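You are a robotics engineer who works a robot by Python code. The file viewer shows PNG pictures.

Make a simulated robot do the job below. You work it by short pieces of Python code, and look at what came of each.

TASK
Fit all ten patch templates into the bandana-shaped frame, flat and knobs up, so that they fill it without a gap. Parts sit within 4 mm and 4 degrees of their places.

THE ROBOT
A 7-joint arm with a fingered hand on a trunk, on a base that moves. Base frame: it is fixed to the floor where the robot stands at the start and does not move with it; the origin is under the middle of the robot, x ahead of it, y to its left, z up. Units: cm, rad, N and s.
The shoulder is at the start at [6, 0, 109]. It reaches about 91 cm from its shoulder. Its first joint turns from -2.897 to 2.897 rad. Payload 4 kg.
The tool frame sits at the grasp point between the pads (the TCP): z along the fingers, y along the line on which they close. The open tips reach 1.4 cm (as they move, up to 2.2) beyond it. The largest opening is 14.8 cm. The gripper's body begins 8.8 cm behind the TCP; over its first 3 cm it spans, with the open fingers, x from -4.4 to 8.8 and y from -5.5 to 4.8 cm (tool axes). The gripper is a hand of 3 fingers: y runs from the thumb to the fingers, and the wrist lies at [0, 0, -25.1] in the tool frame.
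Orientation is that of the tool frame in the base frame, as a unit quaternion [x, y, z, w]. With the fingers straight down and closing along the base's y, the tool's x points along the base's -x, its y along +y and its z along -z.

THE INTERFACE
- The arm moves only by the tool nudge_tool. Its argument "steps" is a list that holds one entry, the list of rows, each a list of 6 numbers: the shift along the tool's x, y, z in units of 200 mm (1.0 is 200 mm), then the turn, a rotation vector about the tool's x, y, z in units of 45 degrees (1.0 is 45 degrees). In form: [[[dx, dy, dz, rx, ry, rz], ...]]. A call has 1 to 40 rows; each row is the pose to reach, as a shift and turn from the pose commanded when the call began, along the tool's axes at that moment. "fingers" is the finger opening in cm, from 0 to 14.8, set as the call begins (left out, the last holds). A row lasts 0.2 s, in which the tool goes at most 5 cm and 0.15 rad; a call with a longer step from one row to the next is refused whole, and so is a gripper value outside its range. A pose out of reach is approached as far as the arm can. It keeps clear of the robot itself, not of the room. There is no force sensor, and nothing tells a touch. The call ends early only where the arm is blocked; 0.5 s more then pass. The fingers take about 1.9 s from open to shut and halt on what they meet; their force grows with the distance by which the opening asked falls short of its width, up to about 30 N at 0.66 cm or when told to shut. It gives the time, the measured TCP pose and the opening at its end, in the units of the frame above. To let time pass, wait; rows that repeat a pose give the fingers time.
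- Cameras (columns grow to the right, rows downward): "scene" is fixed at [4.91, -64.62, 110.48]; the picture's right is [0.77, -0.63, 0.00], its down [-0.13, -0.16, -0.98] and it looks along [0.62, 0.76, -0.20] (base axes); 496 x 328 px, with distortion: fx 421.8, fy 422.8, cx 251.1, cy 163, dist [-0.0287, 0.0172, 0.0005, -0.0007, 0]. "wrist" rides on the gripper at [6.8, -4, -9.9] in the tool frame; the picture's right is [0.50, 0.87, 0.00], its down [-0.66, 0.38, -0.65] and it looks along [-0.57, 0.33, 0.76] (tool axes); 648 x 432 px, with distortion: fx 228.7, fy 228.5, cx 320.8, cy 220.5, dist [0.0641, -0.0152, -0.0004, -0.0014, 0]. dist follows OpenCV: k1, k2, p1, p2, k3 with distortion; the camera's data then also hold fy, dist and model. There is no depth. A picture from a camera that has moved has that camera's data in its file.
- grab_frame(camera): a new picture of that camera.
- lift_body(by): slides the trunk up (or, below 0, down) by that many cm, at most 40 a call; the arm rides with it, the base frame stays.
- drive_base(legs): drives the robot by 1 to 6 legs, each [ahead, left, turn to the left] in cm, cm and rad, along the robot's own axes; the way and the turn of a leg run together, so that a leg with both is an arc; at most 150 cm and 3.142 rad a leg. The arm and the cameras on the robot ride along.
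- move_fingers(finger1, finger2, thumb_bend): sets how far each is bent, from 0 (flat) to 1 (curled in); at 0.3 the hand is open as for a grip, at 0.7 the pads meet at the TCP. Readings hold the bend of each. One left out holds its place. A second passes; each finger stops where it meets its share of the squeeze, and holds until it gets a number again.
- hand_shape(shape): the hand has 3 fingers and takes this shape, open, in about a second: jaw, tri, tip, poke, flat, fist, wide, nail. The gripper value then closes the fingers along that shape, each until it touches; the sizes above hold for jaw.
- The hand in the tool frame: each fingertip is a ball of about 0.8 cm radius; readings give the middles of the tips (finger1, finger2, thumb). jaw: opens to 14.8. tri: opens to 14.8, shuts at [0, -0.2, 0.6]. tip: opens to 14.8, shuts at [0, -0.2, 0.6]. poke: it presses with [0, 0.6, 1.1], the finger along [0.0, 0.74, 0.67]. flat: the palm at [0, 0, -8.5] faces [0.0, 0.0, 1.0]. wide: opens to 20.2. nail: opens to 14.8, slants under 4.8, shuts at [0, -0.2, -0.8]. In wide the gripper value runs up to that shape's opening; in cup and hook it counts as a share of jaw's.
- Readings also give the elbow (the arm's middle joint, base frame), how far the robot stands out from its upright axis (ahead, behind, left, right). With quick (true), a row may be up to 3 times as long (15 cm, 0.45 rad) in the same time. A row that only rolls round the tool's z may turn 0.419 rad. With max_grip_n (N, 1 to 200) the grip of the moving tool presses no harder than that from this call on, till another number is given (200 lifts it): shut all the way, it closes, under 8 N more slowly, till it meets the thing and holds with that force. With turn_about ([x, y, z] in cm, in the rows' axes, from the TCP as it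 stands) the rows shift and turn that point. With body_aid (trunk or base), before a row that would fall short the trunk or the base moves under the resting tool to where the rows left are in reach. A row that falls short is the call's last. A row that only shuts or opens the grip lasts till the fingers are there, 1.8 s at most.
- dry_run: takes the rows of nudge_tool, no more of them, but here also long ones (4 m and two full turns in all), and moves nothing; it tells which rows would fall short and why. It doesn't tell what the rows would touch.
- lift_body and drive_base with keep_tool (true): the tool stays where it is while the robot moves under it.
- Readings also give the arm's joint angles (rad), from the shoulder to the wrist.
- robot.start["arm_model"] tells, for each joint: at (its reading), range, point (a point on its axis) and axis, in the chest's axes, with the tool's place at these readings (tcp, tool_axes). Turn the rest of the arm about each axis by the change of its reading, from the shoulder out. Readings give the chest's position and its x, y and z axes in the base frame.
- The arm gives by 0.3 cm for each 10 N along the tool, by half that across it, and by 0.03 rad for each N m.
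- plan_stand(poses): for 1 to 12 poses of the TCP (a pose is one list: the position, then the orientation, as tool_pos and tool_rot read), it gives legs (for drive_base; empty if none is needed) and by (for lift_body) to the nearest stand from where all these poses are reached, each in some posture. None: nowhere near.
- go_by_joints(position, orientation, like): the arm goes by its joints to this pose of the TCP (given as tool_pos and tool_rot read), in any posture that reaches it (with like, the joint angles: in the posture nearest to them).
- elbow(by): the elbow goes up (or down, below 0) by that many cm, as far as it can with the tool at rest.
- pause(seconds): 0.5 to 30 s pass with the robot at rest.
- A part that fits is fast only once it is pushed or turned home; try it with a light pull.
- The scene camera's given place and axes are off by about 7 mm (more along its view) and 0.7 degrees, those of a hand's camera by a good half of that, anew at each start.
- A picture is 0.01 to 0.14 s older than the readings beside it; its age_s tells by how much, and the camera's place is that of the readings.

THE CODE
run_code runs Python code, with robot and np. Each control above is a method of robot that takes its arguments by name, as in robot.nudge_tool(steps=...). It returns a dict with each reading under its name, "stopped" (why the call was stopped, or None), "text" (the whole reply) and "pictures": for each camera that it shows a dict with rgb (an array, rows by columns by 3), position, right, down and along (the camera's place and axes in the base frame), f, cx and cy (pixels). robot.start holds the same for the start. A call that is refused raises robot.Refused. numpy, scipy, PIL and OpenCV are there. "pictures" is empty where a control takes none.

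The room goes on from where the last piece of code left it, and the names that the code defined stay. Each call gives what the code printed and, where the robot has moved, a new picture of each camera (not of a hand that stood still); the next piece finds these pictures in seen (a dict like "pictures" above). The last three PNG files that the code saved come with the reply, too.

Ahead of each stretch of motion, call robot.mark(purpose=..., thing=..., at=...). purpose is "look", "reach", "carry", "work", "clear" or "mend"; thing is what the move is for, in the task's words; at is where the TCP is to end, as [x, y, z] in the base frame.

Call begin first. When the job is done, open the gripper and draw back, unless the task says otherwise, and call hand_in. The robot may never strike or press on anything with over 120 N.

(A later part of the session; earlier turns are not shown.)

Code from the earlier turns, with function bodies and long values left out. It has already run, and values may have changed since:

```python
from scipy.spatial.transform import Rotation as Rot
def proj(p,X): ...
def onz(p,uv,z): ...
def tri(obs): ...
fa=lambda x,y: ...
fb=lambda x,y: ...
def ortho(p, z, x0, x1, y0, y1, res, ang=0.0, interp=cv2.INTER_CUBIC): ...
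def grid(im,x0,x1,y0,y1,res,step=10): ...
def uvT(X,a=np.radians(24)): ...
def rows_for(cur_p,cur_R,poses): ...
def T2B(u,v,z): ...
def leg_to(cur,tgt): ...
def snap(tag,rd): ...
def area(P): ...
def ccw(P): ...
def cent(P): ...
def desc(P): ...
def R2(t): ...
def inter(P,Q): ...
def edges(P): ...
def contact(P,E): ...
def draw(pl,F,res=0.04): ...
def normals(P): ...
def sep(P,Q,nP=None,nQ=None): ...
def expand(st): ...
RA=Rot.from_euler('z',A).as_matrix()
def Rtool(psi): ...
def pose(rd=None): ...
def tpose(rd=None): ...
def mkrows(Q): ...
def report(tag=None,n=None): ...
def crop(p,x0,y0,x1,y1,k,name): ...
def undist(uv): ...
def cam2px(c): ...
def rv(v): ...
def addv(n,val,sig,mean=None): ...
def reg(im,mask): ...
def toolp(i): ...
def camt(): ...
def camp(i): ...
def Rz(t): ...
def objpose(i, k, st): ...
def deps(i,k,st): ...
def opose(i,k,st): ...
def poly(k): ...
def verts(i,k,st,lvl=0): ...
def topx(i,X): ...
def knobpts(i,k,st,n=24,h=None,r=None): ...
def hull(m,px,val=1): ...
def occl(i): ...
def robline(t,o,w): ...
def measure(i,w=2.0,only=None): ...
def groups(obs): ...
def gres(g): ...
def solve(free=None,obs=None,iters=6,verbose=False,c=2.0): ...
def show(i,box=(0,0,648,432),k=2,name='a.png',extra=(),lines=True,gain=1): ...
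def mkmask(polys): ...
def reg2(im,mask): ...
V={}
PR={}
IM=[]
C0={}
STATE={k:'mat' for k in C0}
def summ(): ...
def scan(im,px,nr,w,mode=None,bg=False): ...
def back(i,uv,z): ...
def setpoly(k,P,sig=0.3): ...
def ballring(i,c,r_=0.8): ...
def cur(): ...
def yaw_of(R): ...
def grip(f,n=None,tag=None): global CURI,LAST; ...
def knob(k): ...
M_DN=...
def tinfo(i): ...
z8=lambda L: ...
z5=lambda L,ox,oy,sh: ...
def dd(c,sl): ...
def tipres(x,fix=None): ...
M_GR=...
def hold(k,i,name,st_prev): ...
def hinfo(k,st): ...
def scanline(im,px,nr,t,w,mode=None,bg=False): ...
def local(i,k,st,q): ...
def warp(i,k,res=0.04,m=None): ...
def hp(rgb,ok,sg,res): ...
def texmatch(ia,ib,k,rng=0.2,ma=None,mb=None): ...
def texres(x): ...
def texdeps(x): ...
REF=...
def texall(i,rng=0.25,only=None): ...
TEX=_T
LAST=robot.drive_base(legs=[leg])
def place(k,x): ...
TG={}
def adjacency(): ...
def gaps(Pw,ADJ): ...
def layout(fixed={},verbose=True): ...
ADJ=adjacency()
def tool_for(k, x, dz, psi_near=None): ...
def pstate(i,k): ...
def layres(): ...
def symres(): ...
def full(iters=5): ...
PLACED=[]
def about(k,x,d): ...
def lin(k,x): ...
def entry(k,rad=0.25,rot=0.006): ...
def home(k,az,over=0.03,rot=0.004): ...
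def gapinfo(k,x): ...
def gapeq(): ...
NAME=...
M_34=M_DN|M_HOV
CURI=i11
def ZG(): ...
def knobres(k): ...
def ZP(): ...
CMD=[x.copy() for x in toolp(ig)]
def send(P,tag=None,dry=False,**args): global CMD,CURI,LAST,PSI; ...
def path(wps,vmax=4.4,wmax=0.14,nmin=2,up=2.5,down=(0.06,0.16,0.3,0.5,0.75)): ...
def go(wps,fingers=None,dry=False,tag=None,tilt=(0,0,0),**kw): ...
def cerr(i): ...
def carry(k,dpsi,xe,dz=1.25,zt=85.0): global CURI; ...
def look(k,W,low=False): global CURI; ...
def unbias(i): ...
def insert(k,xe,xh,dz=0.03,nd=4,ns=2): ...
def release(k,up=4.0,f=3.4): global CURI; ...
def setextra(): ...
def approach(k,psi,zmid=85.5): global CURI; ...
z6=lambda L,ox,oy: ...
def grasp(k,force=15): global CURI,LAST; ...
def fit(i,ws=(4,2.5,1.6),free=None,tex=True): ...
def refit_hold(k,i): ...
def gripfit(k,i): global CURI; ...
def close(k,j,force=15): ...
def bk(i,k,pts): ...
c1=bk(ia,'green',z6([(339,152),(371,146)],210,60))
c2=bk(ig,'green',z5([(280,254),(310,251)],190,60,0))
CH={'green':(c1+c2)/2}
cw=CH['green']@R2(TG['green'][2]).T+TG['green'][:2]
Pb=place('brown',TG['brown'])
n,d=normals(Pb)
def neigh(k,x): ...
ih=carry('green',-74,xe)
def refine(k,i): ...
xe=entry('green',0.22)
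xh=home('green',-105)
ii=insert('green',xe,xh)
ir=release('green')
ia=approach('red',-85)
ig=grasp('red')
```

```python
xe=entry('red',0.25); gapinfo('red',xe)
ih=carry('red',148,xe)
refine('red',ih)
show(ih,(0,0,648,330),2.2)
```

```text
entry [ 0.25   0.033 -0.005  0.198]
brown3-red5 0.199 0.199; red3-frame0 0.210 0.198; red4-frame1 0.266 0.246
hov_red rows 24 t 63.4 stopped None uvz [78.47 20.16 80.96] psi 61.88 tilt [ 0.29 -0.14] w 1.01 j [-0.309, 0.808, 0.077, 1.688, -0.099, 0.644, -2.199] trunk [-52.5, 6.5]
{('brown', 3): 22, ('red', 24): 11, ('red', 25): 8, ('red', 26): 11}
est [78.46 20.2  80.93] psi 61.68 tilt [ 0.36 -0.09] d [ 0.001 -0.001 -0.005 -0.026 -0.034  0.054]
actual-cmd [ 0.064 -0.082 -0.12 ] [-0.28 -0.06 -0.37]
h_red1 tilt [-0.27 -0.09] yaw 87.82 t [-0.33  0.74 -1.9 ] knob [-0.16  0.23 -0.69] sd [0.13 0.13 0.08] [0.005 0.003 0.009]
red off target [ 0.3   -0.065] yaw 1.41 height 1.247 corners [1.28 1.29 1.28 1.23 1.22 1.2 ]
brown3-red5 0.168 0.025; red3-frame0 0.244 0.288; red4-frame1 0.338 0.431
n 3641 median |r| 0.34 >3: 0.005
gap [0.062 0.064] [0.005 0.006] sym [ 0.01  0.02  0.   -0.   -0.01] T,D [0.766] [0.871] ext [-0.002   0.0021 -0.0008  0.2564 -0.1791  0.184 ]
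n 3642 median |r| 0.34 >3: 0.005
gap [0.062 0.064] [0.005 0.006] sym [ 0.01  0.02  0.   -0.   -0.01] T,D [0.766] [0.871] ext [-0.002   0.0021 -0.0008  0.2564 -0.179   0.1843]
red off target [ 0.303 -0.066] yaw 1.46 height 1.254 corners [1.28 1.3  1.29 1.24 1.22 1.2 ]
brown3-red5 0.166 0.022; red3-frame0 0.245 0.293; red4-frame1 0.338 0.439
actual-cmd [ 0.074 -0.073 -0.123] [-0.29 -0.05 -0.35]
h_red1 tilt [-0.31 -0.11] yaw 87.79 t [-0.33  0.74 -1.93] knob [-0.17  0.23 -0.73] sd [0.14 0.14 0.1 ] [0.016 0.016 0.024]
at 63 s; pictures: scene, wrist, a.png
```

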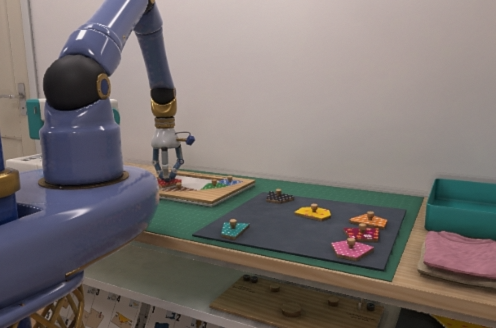

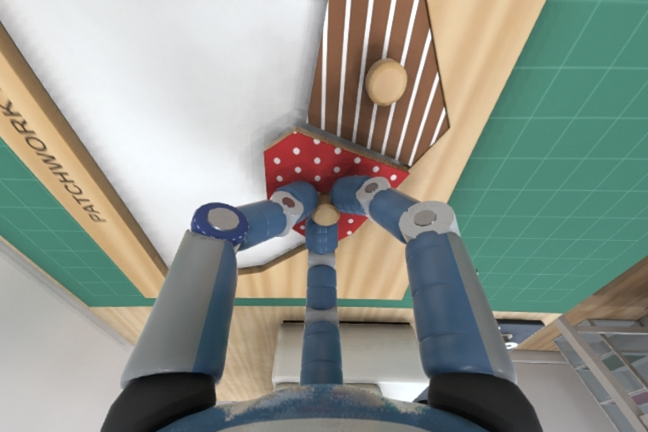

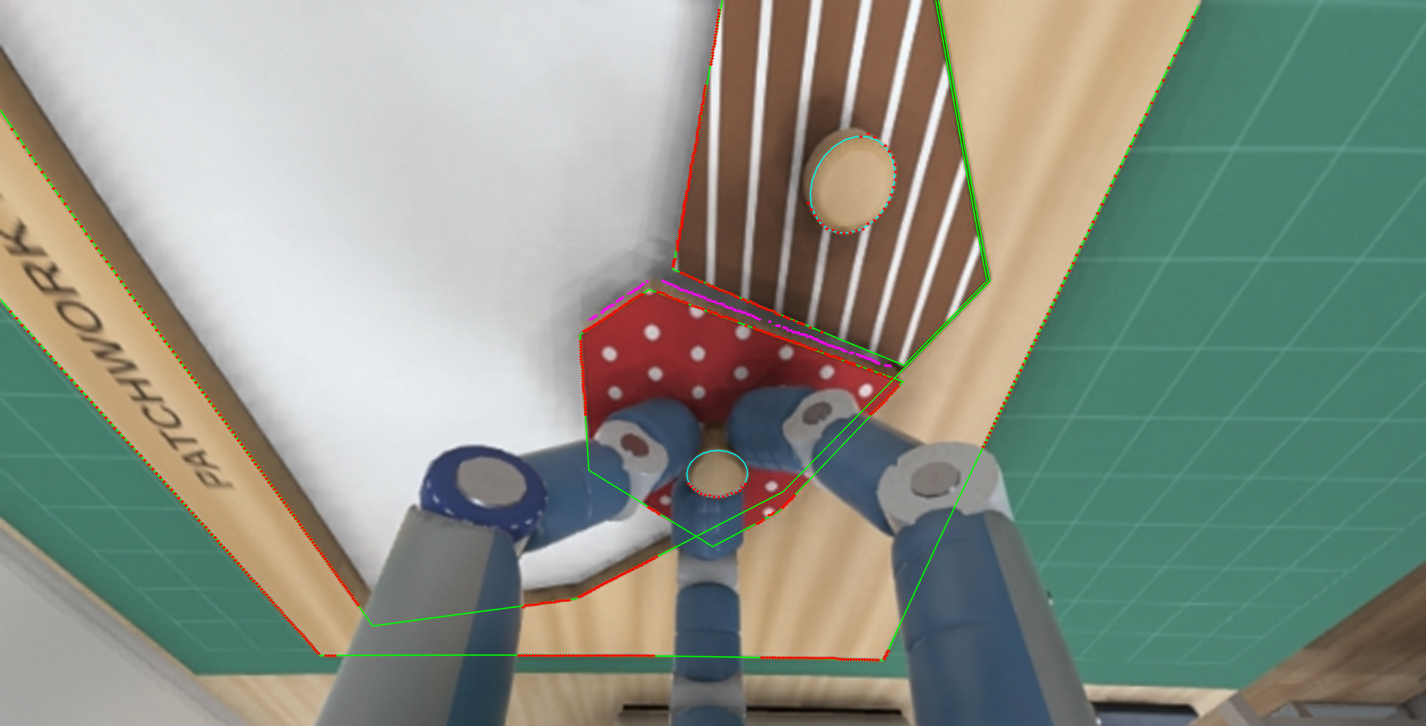

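```python
def relook(k,low=False):
    W=snap('re_'+k,LAST); W['cmd']=[x.copy() for x in CMD]; return look(k,W,low)
ih2=relook('red'); print(IM[ih2]['position'],IM[ih]['position'])
```

```text
{('brown', 3): 22, ('red', 24): 11, ('red', 25): 8, ('red', 26): 11}
est [78.47 20.21 80.93] psi 61.69 tilt [ 0.34 -0.1 ] d [ 0.    -0.001 -0.005 -0.016 -0.027  0.051]
actual-cmd [ 0.074 -0.074 -0.123] [-0.29 -0.05 -0.35]
h_red2 tilt [-0.39 -0.16] yaw 87.77 t [-0.34  0.74 -1.92] knob [-0.17  0.23 -0.72] sd [0.13 0.13 0.08] [0.005 0.003 0.009]
red off target [ 0.302 -0.071] yaw 1.44 height 1.261 corners [1.29 1.31 1.31 1.25 1.23 1.2 ]
brown3-red5 0.161 0.019; red3-frame0 0.249 0.296; red4-frame1 0.340 0.440
[67.25 42.75 90.81] [67.25 42.75 90.81]
at 63 s; pictures: none, as the robot has not moved
```

```python
xe=entry('red',0.22); xh=home('red',190,over=0.05)
ii=insert('red',xe,xh)
show(ii,(200,40,460,280),5,lines=False,gain=1.3)
```

```text
entry [ 0.22   0.03  -0.005  0.183]
home [-0.094 -0.038 -0.001] gaps [ 0.02 -0.    0.04  0.04 -0.   -0.  ]
in_red rows 8 t 65.2 stopped None uvz [78.23 20.12 79.72] psi 60.26 tilt [-0.72  0.  ] w 1.06 j [-0.305, 0.836, 0.077, 1.682, -0.091, 0.637, -2.18] trunk [-52.5, 6.5]
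{('brown', 3): 21, ('red', 24): 11, ('red', 25): 8, ('red', 26): 11}
est [78.19 20.16 79.69] psi 60.28 tilt [-0.74 -0.1 ] d [-0.001  0.002 -0.    -0.03   0.043 -0.035]
actual-cmd [ 0.214 -0.132 -0.129] [-0.44  0.28 -0.27]
h_red3 tilt [-0.62 -0.19] yaw 87.89 t [-0.32  0.76 -1.91] knob [-0.16  0.24 -0.7 ] sd [0.21 0.15 0.11] [0.007 0.004 0.011]
red off target [-0.02 -0.09] yaw 0.14 height 0.039 corners [0.05 0.04 0.03 0.02 0.03 0.06]
brown3-red5 0.001 -0.033; red3-frame0 0.121 0.124; red4-frame1 0.088 0.102
at 65 s; pictures: scene, wrist, a.png
```

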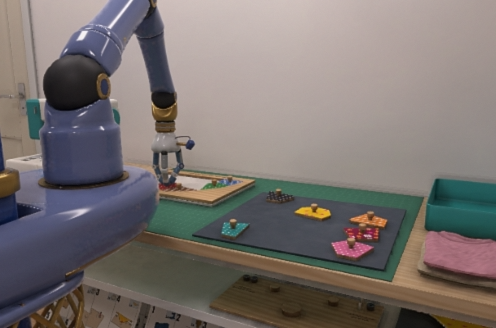

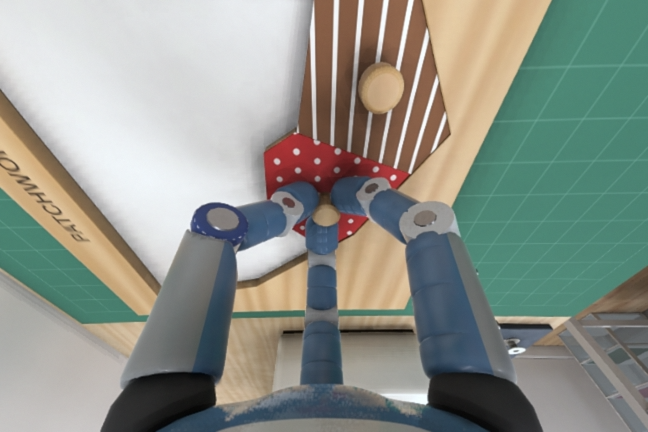

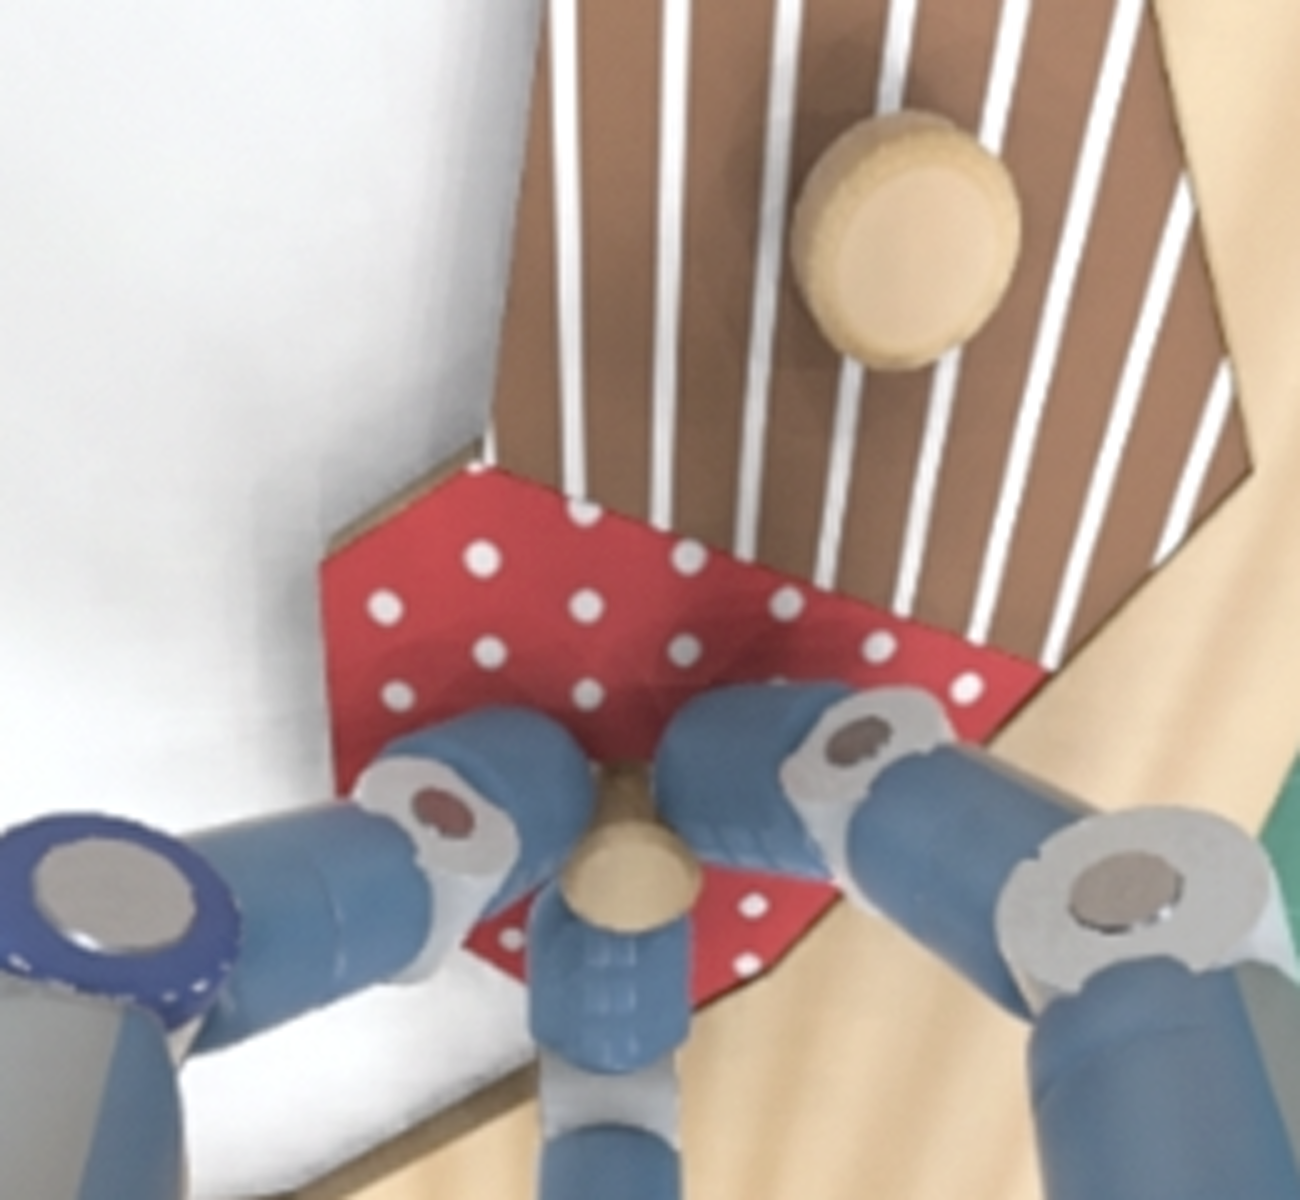

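```python
def press(k,d,dz=0.0,dyaw=0.0):
    R,p=CMD; d=np.r_[d,dz]; R1=Rz(dyaw)@R
    W=send([(p+0.6*d,R1),(p+d,R1)],'press_'+k); return look(k,W,low=True)
robot.mark(purpose='work',thing=NAME['red'],at=[float(x) for x in RA@(toolp(ii)[1]+[-0.1,0.05,0])])
ii=press('red',[-0.15,0.10])
show(ii,(200,40,460,280),5,lines=False,gain=1.3)
```

```text
press_red rows 2 t 65.7 stopped None uvz [78.05 20.08 79.8 ] psi 60.18 tilt [-0.72  0.  ] w 1.06 j [-0.307, 0.833, 0.077, 1.688, -0.093, 0.635, -2.176] trunk [-52.5, 6.5]
{('brown', 3): 20, ('red', 24): 11, ('red', 25): 8, ('red', 26): 11}
est [78.08 20.22 79.78] psi 60.24 tilt [-0.68 -0.12] d [-0.003  0.001 -0.    -0.009  0.068 -0.026]
actual-cmd [ 0.257 -0.171 -0.038] [-0.46  0.22 -0.3 ]
h_red4 tilt [-1.53 -0.05] yaw 87.87 t [-0.33  0.72 -1.92] knob [-0.17  0.23 -0.7 ] sd [0.21 0.15 0.11] [0.007 0.004 0.011]
red off target [-0.101 -0.055] yaw 0.09 height 0.133 corners [0.21 0.21 0.16 0.06 0.06 0.1 ]
brown3-red5 0.004 -0.026; red3-frame0 0.045 0.047; red4-frame1 0.001 0.011
at 66 s; pictures: scene, wrist, a.png
```

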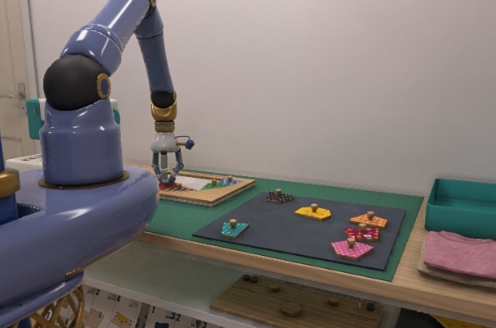

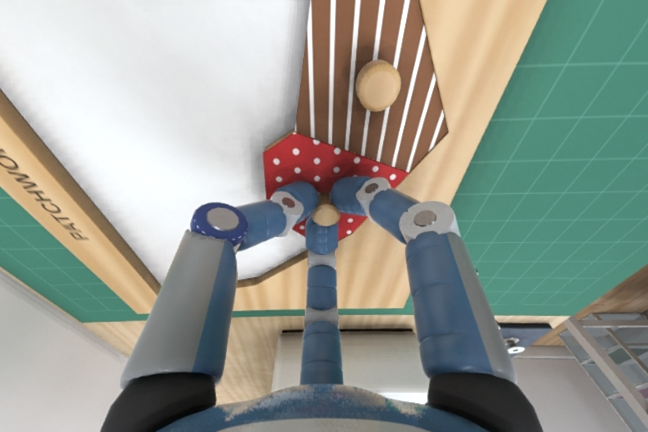

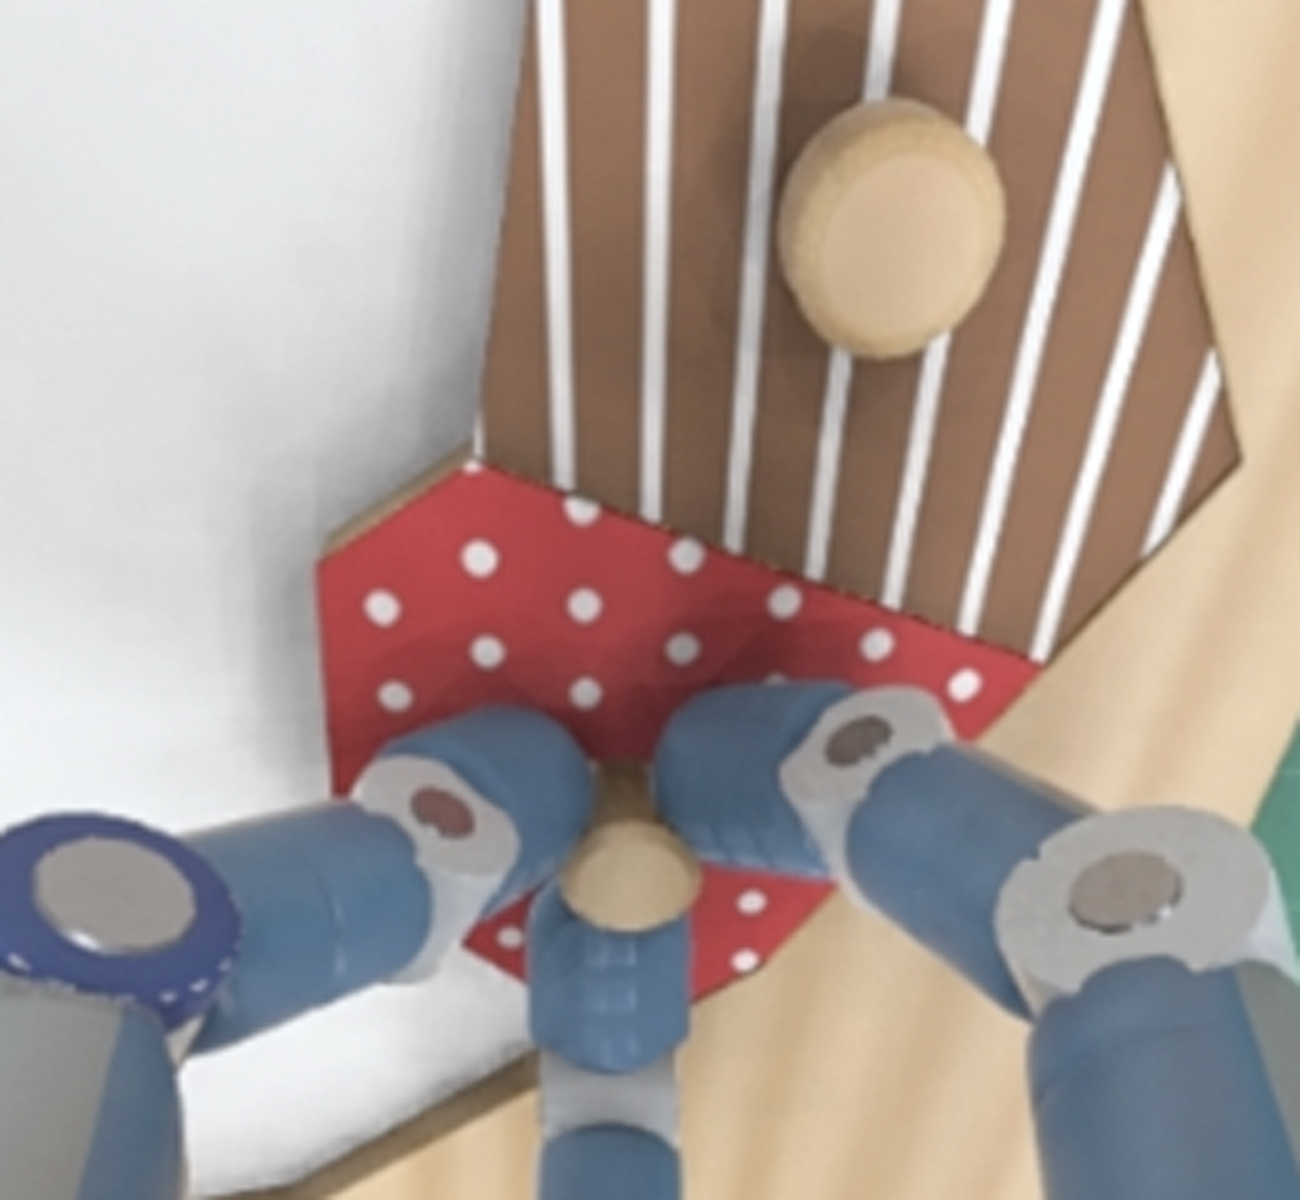

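```python
ir=release('red'); show(ir,(200,30,460,270),5,'a.png',lines=False)
ia=approach('black',25); print(desc(poly('black')))
show(ia,(210,60,450,250),5,'b.png')
def grasp(k,force=15,ff=(0.14,-0.08)):
    global LAST,CURI
    kb=knob(k); psi=yaw_of(CMD[0]); R,p=toolp(CURI); e=(p-CMD[1])[:2]*0.7+ff; z=ZG()-0.08
    W=go([(kb[0]-e[0],kb[1]-e[1],z,psi)],vmax=1.8,down=(0.25,0.55,0.85),tag='down_'+k)
    j=reg2(W,M_34); addv('m_'+k,np.r_[C0[k],0],[0.5,0.5,0.1]); IM[j]['st'][k]='m_'+k
    fit(j,(4,2,1.6),free=['m_'+k]); tinfo(j); cerr(j); print('knob',knob(k).round(2),'moved',(V['m_'+k]-np.r_[C0[k],0]).round(3))
    off=toolp(j)[1]-np.r_[knob(k),z]; CURI=j
    if abs(off[2])>0.25 or np.hypot(*off[:2])>0.35: print('OFF',off); return None
    return close(k,j,force)
ig=grasp('black')
if ig: show(ig,(190,60,450,270),5,'c.png',gain=1.5)
```

```text
red off target [-0.101 -0.055] yaw 0.09 height 0.133 corners [0.21 0.21 0.16 0.06 0.06 0.1 ]
rel_red rows 6 t 68.2 stopped None uvz [77.89 20.52 83.72] psi 60.18 tilt [-0.72  0.  ] w 3.47 j [-0.3, 0.75, 0.093, 1.693, -0.091, 0.714, -2.173] trunk [-52.5, 6.5]
{('brown', 3): 21, ('red', 24): 25, ('red', 25): 8, ('red', 26): 11}
actual-cmd [ 0.138  0.023 -0.099] [-0.42  0.14 -0.27]
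n 4279 median |r| 0.33 >3: 0.005
gap [0.063 0.064] [0.005 0.005] sym [ 0.01  0.02  0.02 -0.01 -0.01] T,D [0.764] [0.87] ext [-0.0019  0.002  -0.0007  0.2584 -0.1774  0.1862]
brown off target [-0.065 -0.033] yaw -0.01 height 0.0 corners [0. 0. 0. 0. 0.]
blue off target [ 0.078 -0.032] yaw 0.15 height 0.0 corners [0. 0. 0. 0.]
green off target [ 0.051 -0.072] yaw 0.16 height 0.0 corners [0. 0. 0. 0. 0.]
red off target [-0.128 -0.091] yaw 0.02 height 0.0 corners [0. 0. 0. 0. 0. 0.]
brown3-red5 -0.007 -0.015; red3-frame0 0.059 0.060; red4-frame1 -0.004 0.002
hover_black rows 11 t 70.8 stopped None uvz [ 83.86 -14.66  84.25] psi 25.02 tilt [-0.23 -0.23] w 3.47 j [0.283, 0.855, -0.066, 1.457, 0.061, 0.834, -2.365] trunk [-52.5, 6.5]
n 4350 median |r| 0.33 >3: 0.005
gap [0.061 0.063] [0.005 0.005] sym [ 0.01  0.02  0.02 -0.01 -0.01] T,D [0.764] [0.87] ext [-0.0019  0.0018 -0.0006  0.262  -0.1746  0.1844]
est [ 83.84 -14.7   84.25] psi 25.08 tilt [ 0.01 -0.41] d [-0.002 -0.004  0.    -0.048  0.009  0.077]
actual-cmd [ 0.036 -0.163  0.252] [-0.41 -0.01  0.08]
<123> 2.09 <134> 8.05 <61> 8.42 <108> 4.33 <114> 5.21
down_black rows 5 t 72.2 stopped None uvz [ 83.67 -14.66  79.1 ] psi 25.02 tilt [-0.22 -0.35] w 3.5 j [0.29, 0.949, -0.054, 1.456, 0.056, 0.74, -2.36] trunk [-52.5, 6.5]
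est [ 83.7  -14.63  79.11] psi 25.07 tilt [-0.12 -0.34] d [-0.001 -0.002 -0.     0.031 -0.015 -0.019]
actual-cmd [ 0.061 -0.293 -0.125] [-0.34  0.12  0.07]
knob [ 83.8  -14.53] moved [-0.022  0.014  0.002]
grip_black rows 1 t 72.9 stopped None uvz [ 83.68 -14.67  79.12] psi 25.02 tilt [-0.22 -0.35] w 2.1 j [0.29, 0.948, -0.054, 1.456, 0.056, 0.74, -2.36] trunk [-52.5, 6.5]
[[1.7, 0.84, 0.61], [-1.75, 1.02, 0.47], [-0.06, -1.67, 0.59]]
{('black', 32): 11, ('black', 33): 9}
est [ 83.7  -14.65  79.11] psi 25.06 tilt [-0.07 -0.39] d [-0.001 -0.003 -0.     0.025 -0.025 -0.035]
h_black0 tilt [ 0.33 -0.22] yaw -24.99 t [ 0.84 -0.09 -1.79] knob [ 0.1   0.09 -0.59] sd [0. 0. 0.] [0. 0. 0.]
shift on gripping [-0.013 -0.019 -0.001]
at 73 s; pictures: scene, wrist, a.png, b.png, c.png
```

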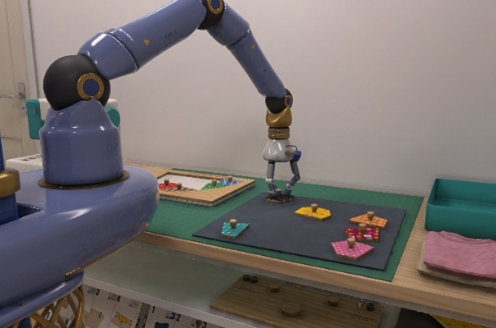

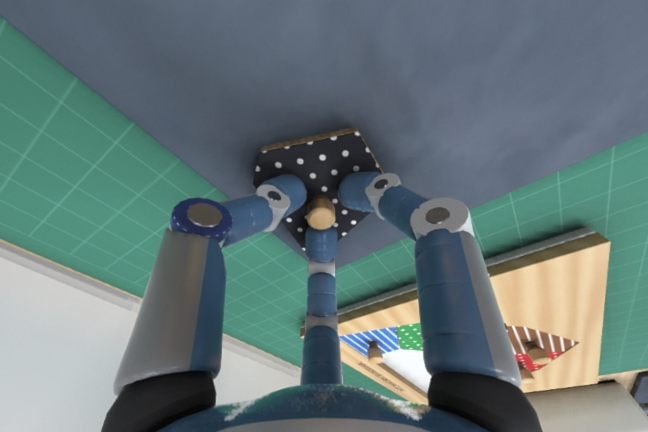

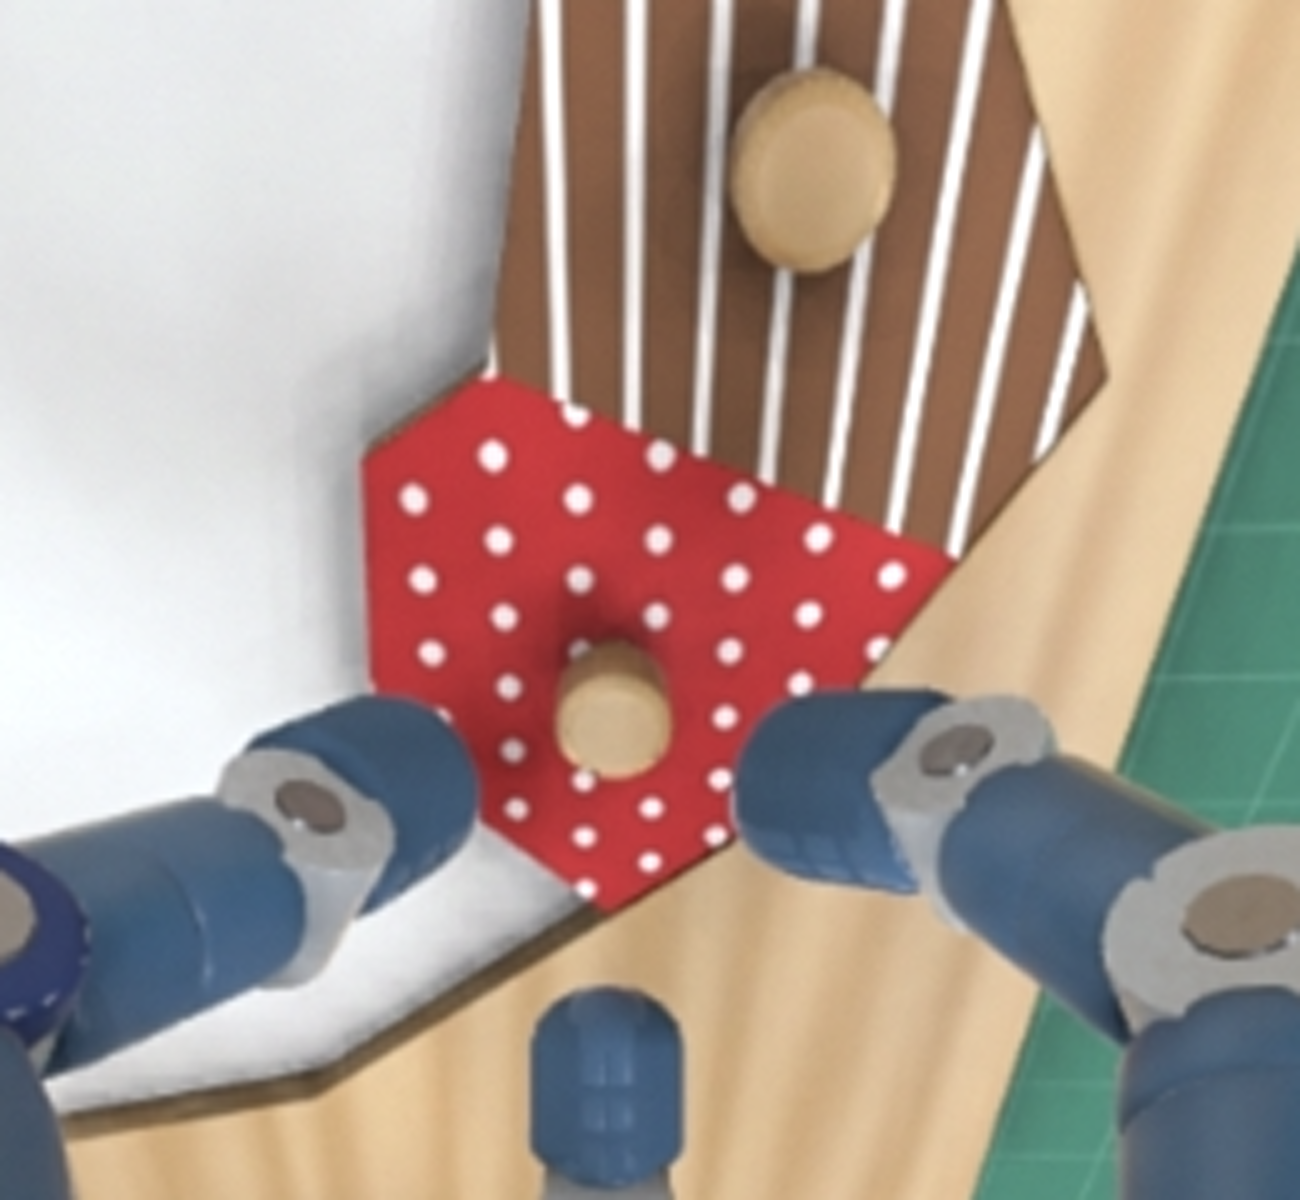

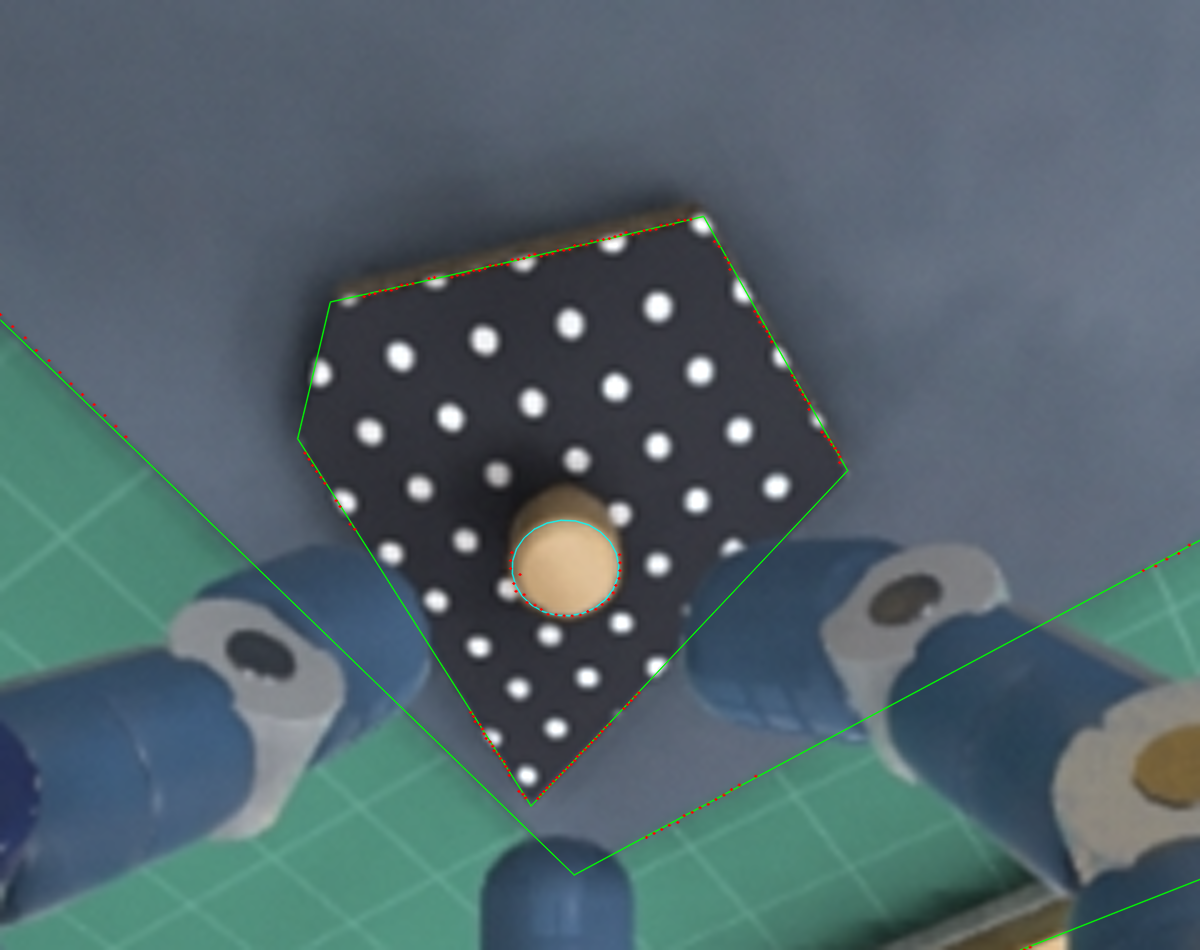

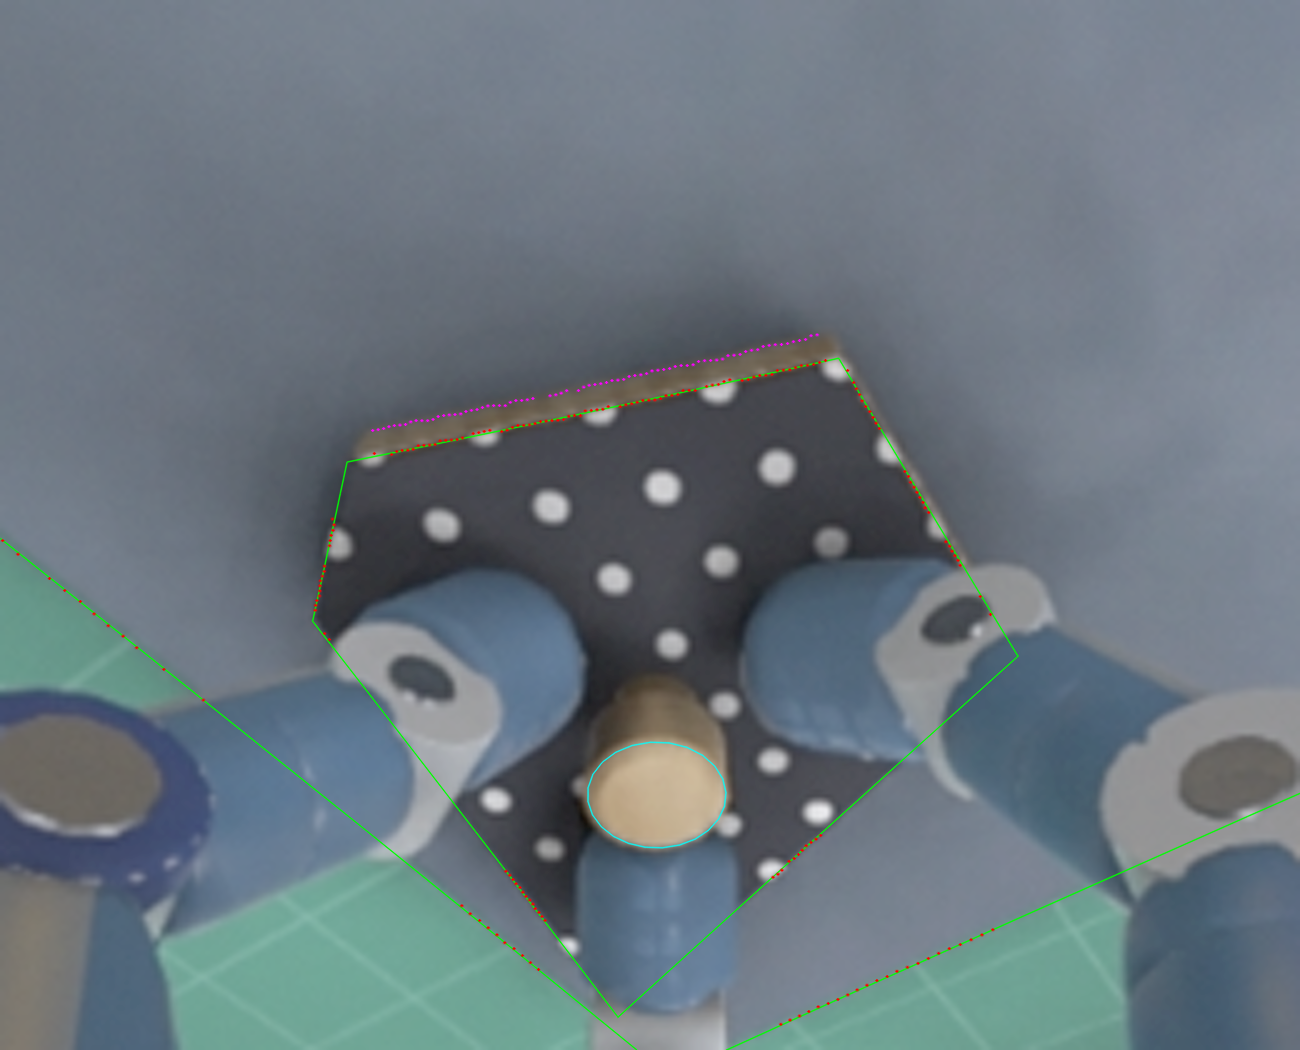

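```python
robot.mark(purpose='mend',thing=NAME['black'],at=[float(x) for x in RA@(CMD[1]+[0,0,0.2])])
IM[ig]['mask']=M_GR|M_DN; measure(ig,1.6); REF['black'].remove(ig); IM[ig]['st']['black']='m_black'; TEX[:]=[x for x in TEX if x['b']!=ig]; measure(ig,1.6); STATE['black']='m_black'
q=(CMD[1]+[0.05,0.05,0.22],CMD[0])
W=send([q,q,q],'grip2_black',fingers=0,max_grip_n=15); print(LAST['fingertips'],LAST['bend'])
ig=reg2(W,M_GR); gripfit('black',ig); cerr(ig); show(ig,(190,60,450,270),5,'c.png',gain=1.5)
```

```text
grip2_black rows 3 t 73.7 stopped None uvz [ 83.82 -14.64  79.36] psi 25.02 tilt [-0.22 -0.35] w 1.21 j [0.288, 0.944, -0.054, 1.452, 0.056, 0.747, -2.358] trunk [-52.5, 6.5]
[[1.2, 0.68, 0.44], [-1.3, 0.79, 0.44], [0.06, -1.2, 0.5]] [0.68, 0.67, 0.67]
{('black', 32): 11, ('black', 33): 8}
est [ 83.99 -14.41  79.16] psi 25.27 tilt [-0.2  -0.08] d [ 0.004 -0.     0.003  0.166  0.166 -0.173]
h_black0 tilt [-0.02 -0.21] yaw -25.4 t [ 0.85 -0.   -1.84] knob [ 0.11  0.19 -0.64] sd [0. 0. 0.] [0. 0. 0.]
shift on gripping [ 0.242  0.319 -0.005]
actual-cmd [ 0.301 -0.123 -0.295] [-0.08  0.2   0.27]
at 74 s; pictures: scene, wrist, c.png
```

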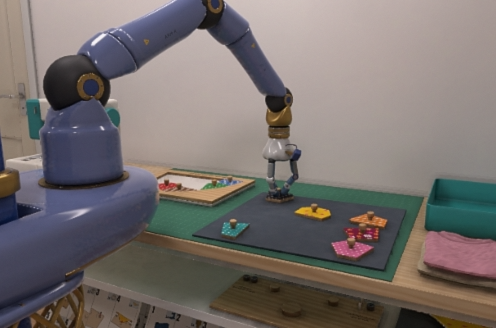

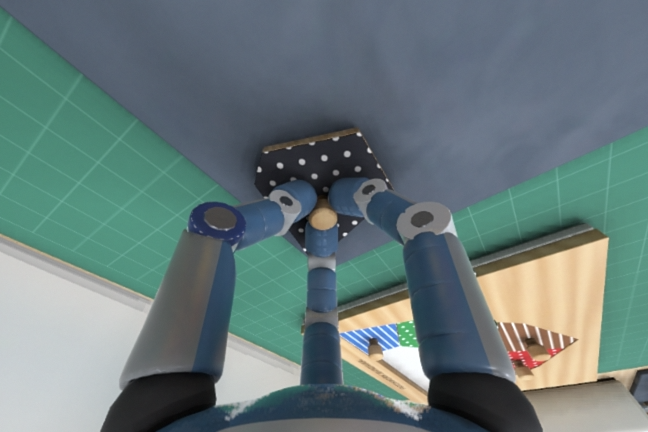

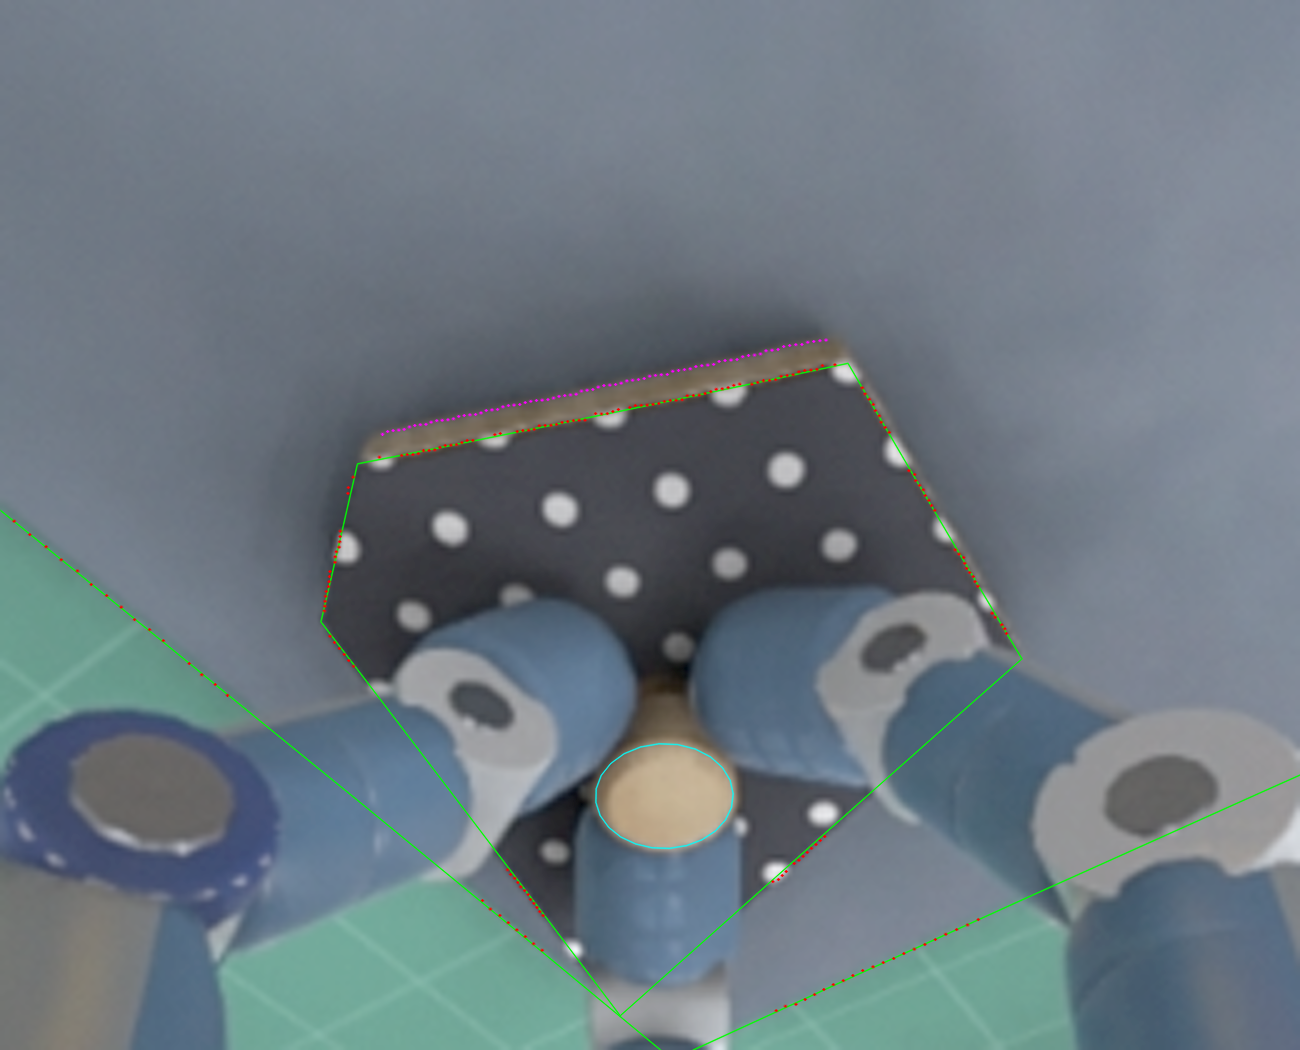

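```python
IM[ig]['st']['black']='h_black0'; TEX[:]=[x for x in TEX if x['b']!=ig]; PR['h_black0']=(V['h_black0'].copy(),np.array([0.015,0.015,0.05,0.2,0.2,0.2])); V.pop('m_black_g')
fit(ig,(3,2,1.6),free=['h_black0']); hinfo('black','h_black0'); cerr(ig)
def close(k,j,force=15):
    W2_=send([(CMD[1],CMD[0])]*2,'grip_'+k,fingers=0,max_grip_n=force); print(LAST['fingertips'])
    if LAST['width']>1.5: W2_=send([(CMD[1],CMD[0])]*2,'grip_'+k); print(LAST['fingertips'])
    i=reg2(W2_,M_GR); REF[k].append(j); gripfit(k,i); return i
def carry(k,dpsi,xe,dz=1.25,zt=85.0,bias=(0.1,-0.1,0)):
    global CURI
    R,p=CMD; ps0=yaw_of(R); w,tl=tool_for(k,xe,dz,psi_near=ps0+np.radians(dpsi)); w[:3]-=bias; tl=tl-np.radians([-0.28,0.05,0]); dp=w[3]-ps0; d=w[:2]-p[:2]
    robot.mark(purpose='carry',thing=NAME[k],at=[float(x) for x in RA@(w[:3]-[0,0,dz])])
    wps=[np.r_[p[:2],p[2]+1.6,ps0],np.r_[p[:2]+0.06*d,83.6,ps0+0.08*dp],np.r_[p[:2]+0.5*d,zt,ps0+0.5*dp],np.r_[p[:2]+0.97*d,84.0,ps0+0.96*dp],np.r_[w[:2],w[2]+1.5,w[3]],w]
    n,txt=go(wps,dry=True,tilt=tl)
    if not txt.startswith('every') or n>40: print(n,txt); return
    W=go(wps,tilt=tl,tag='hov_'+k); return look(k,W)
xe=entry('black',0.6); gapinfo('black',xe)
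ih=carry('black',-182,xe)
refine('black',ih)
show(ih,(0,0,648,330),2.2)
```

```text
h_black0 tilt [ 0.14 -0.53] yaw -25.31 t [ 0.83 -0.01 -1.79] knob [ 0.08  0.18 -0.59] sd [0.16 0.17 0.08] [0.007 0.005 0.011]
actual-cmd [ 0.166 -0.27  -0.127] [-0.31  0.09  0.12]
entry [0.565 0.205 0.003 0.173]
green1-black2 0.171 0.171; brown2-black1 0.644 0.618; black0-red0 0.173 0.179
28 would fall short: row 25, 26, 27, 28 (row 25: joint 7 at its end (1 is at the shoulder); short by 0.2 cm and 1.082 rad; another posture of the arm reaches the last pose; with body_aid the robot looks for a place from which the rows are in reach)
fingertips at the last pose, as now bent (base frame): [[71.8, 45.4, 80.3], [70.2, 43.5, 80.2], [69.6, 45.9, 80.2]]
n 4505 median |r| 0.33 >3: 0.005
gap [0.062 0.064] [0.005 0.005] sym [ 0.    0.02  0.02 -0.01 -0.01] T,D [0.764] [0.87] ext [-0.002   0.0015 -0.0005  0.2653 -0.1748  0.1852]
Traceback (most recent call last):
  File "code52", line 18, in <module>
    refine('black',ih)
    ~~~~~~^^^^^^^^^^^^
  File "code44", line 3, in refine
    full(3); measure(i,1.6); texall(i,0.12); full(3); x=pstate(i,k); gapinfo(k,x); cerr(i); hinfo(k,STATE[k])
             ~~~~~~~^^^^^^^
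TypeError: list indices must be integers or slices, not NoneType
at 74 s; pictures: scene, wrist
```

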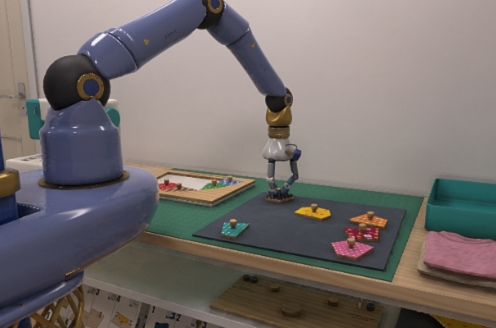

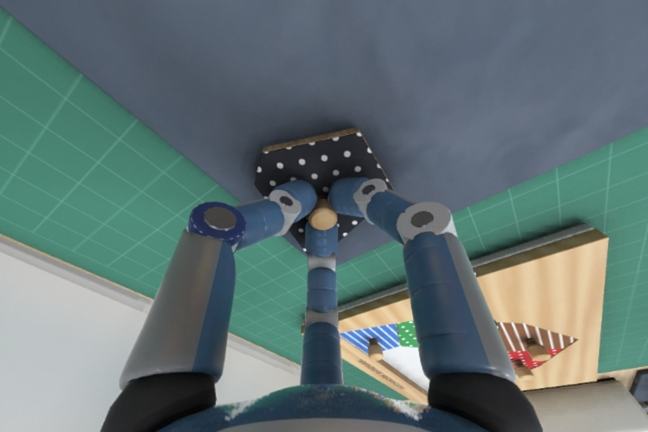

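```python
def rows_for(cur_p,cur_R,poses):
    out=[]; prev=np.zeros(3)
    for p,R in poses:
        d=cur_R.T@(np.asarray(p)-cur_p)/20.0; r_=Rot.from_matrix(cur_R.T@R).as_rotvec(); a=np.linalg.norm(r_)
        if a>1:
            alt=r_*(a-2*np.pi)/a
            if np.linalg.norm(alt-prev)<np.linalg.norm(r_-prev): r_=alt
        prev=r_; out.append([float(x) for x in np.r_[d,r_/(np.pi/4)]])
    return out
ih=carry('black',-182,xe)
if ih:
    refine('black',ih)
    show(ih,(0,0,648,330),2.2)
```

```text
hov_black rows 28 t 79.7 stopped None uvz [82.5  13.21 80.78] psi -156.32 tilt [0.69 0.46] w 1.11 j [-0.702, 1.002, -0.737, 1.607, 0.846, 0.864, 0.791] trunk [-52.5, 6.5]
{('black', 32): 10, ('black', 33): 7, ('black', 35): 11, ('brown', 3): 8, ('blue', 12): 8, ('blue', 13): 4, ('red', 24): 21, ('red', 25): 10, ('red', 26): 11, ('green', 18): 7, ('green', 19): 5, ('green', 20): 4}
est [82.56 13.27 80.69] psi -156.34 tilt [0.48 0.27] d [-0.002  0.003 -0.001  0.037 -0.014 -0.081]
actual-cmd [ 0.054 -0.048 -0.094] [-0.36  0.07  0.11]
h_black1 tilt [-0.12  0.17] yaw -31.38 t [ 0.84 -0.03 -1.77] knob [ 0.12  0.24 -0.57] sd [0.16 0.24 0.11] [0.006 0.006 0.012]
black off target [0.522 0.192] yaw -5.7 height 1.17 corners [1.2  1.18 1.09 1.19 1.23]
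green1-black2 0.020 0.659; brown2-black1 0.116 0.686; black0-red0 0.329 0.188
n 4804 median |r| 0.33 >3: 0.005
gap [0.065 0.067] [0.005 0.005] sym [ 0.01  0.02  0.02 -0.01 -0.01] T,D [0.764] [0.871] ext [-0.0023  0.0017 -0.0008  0.2678 -0.1753  0.1912]
n 4807 median |r| 0.33 >3: 0.006
gap [0.065 0.067] [0.005 0.005] sym [ 0.01  0.02  0.02 -0.01 -0.01] T,D [0.764] [0.871] ext [-0.0022  0.0017 -0.0008  0.2671 -0.1753  0.1921]
black off target [0.527 0.183] yaw -5.68 height 1.173 corners [1.21 1.18 1.09 1.19 1.23]
green1-black2 0.028 0.644; brown2-black1 0.105 0.686; black0-red0 0.336 0.186
actual-cmd [ 0.052 -0.055 -0.101] [-0.3  -0.01  0.23]
h_black1 tilt [-0.16  0.08] yaw -31.41 t [ 0.84 -0.02 -1.78] knob [ 0.12  0.24 -0.58] sd [0.17 0.25 0.14] [0.016 0.015 0.021]
at 80 s; pictures: scene, wrist, a.png
```

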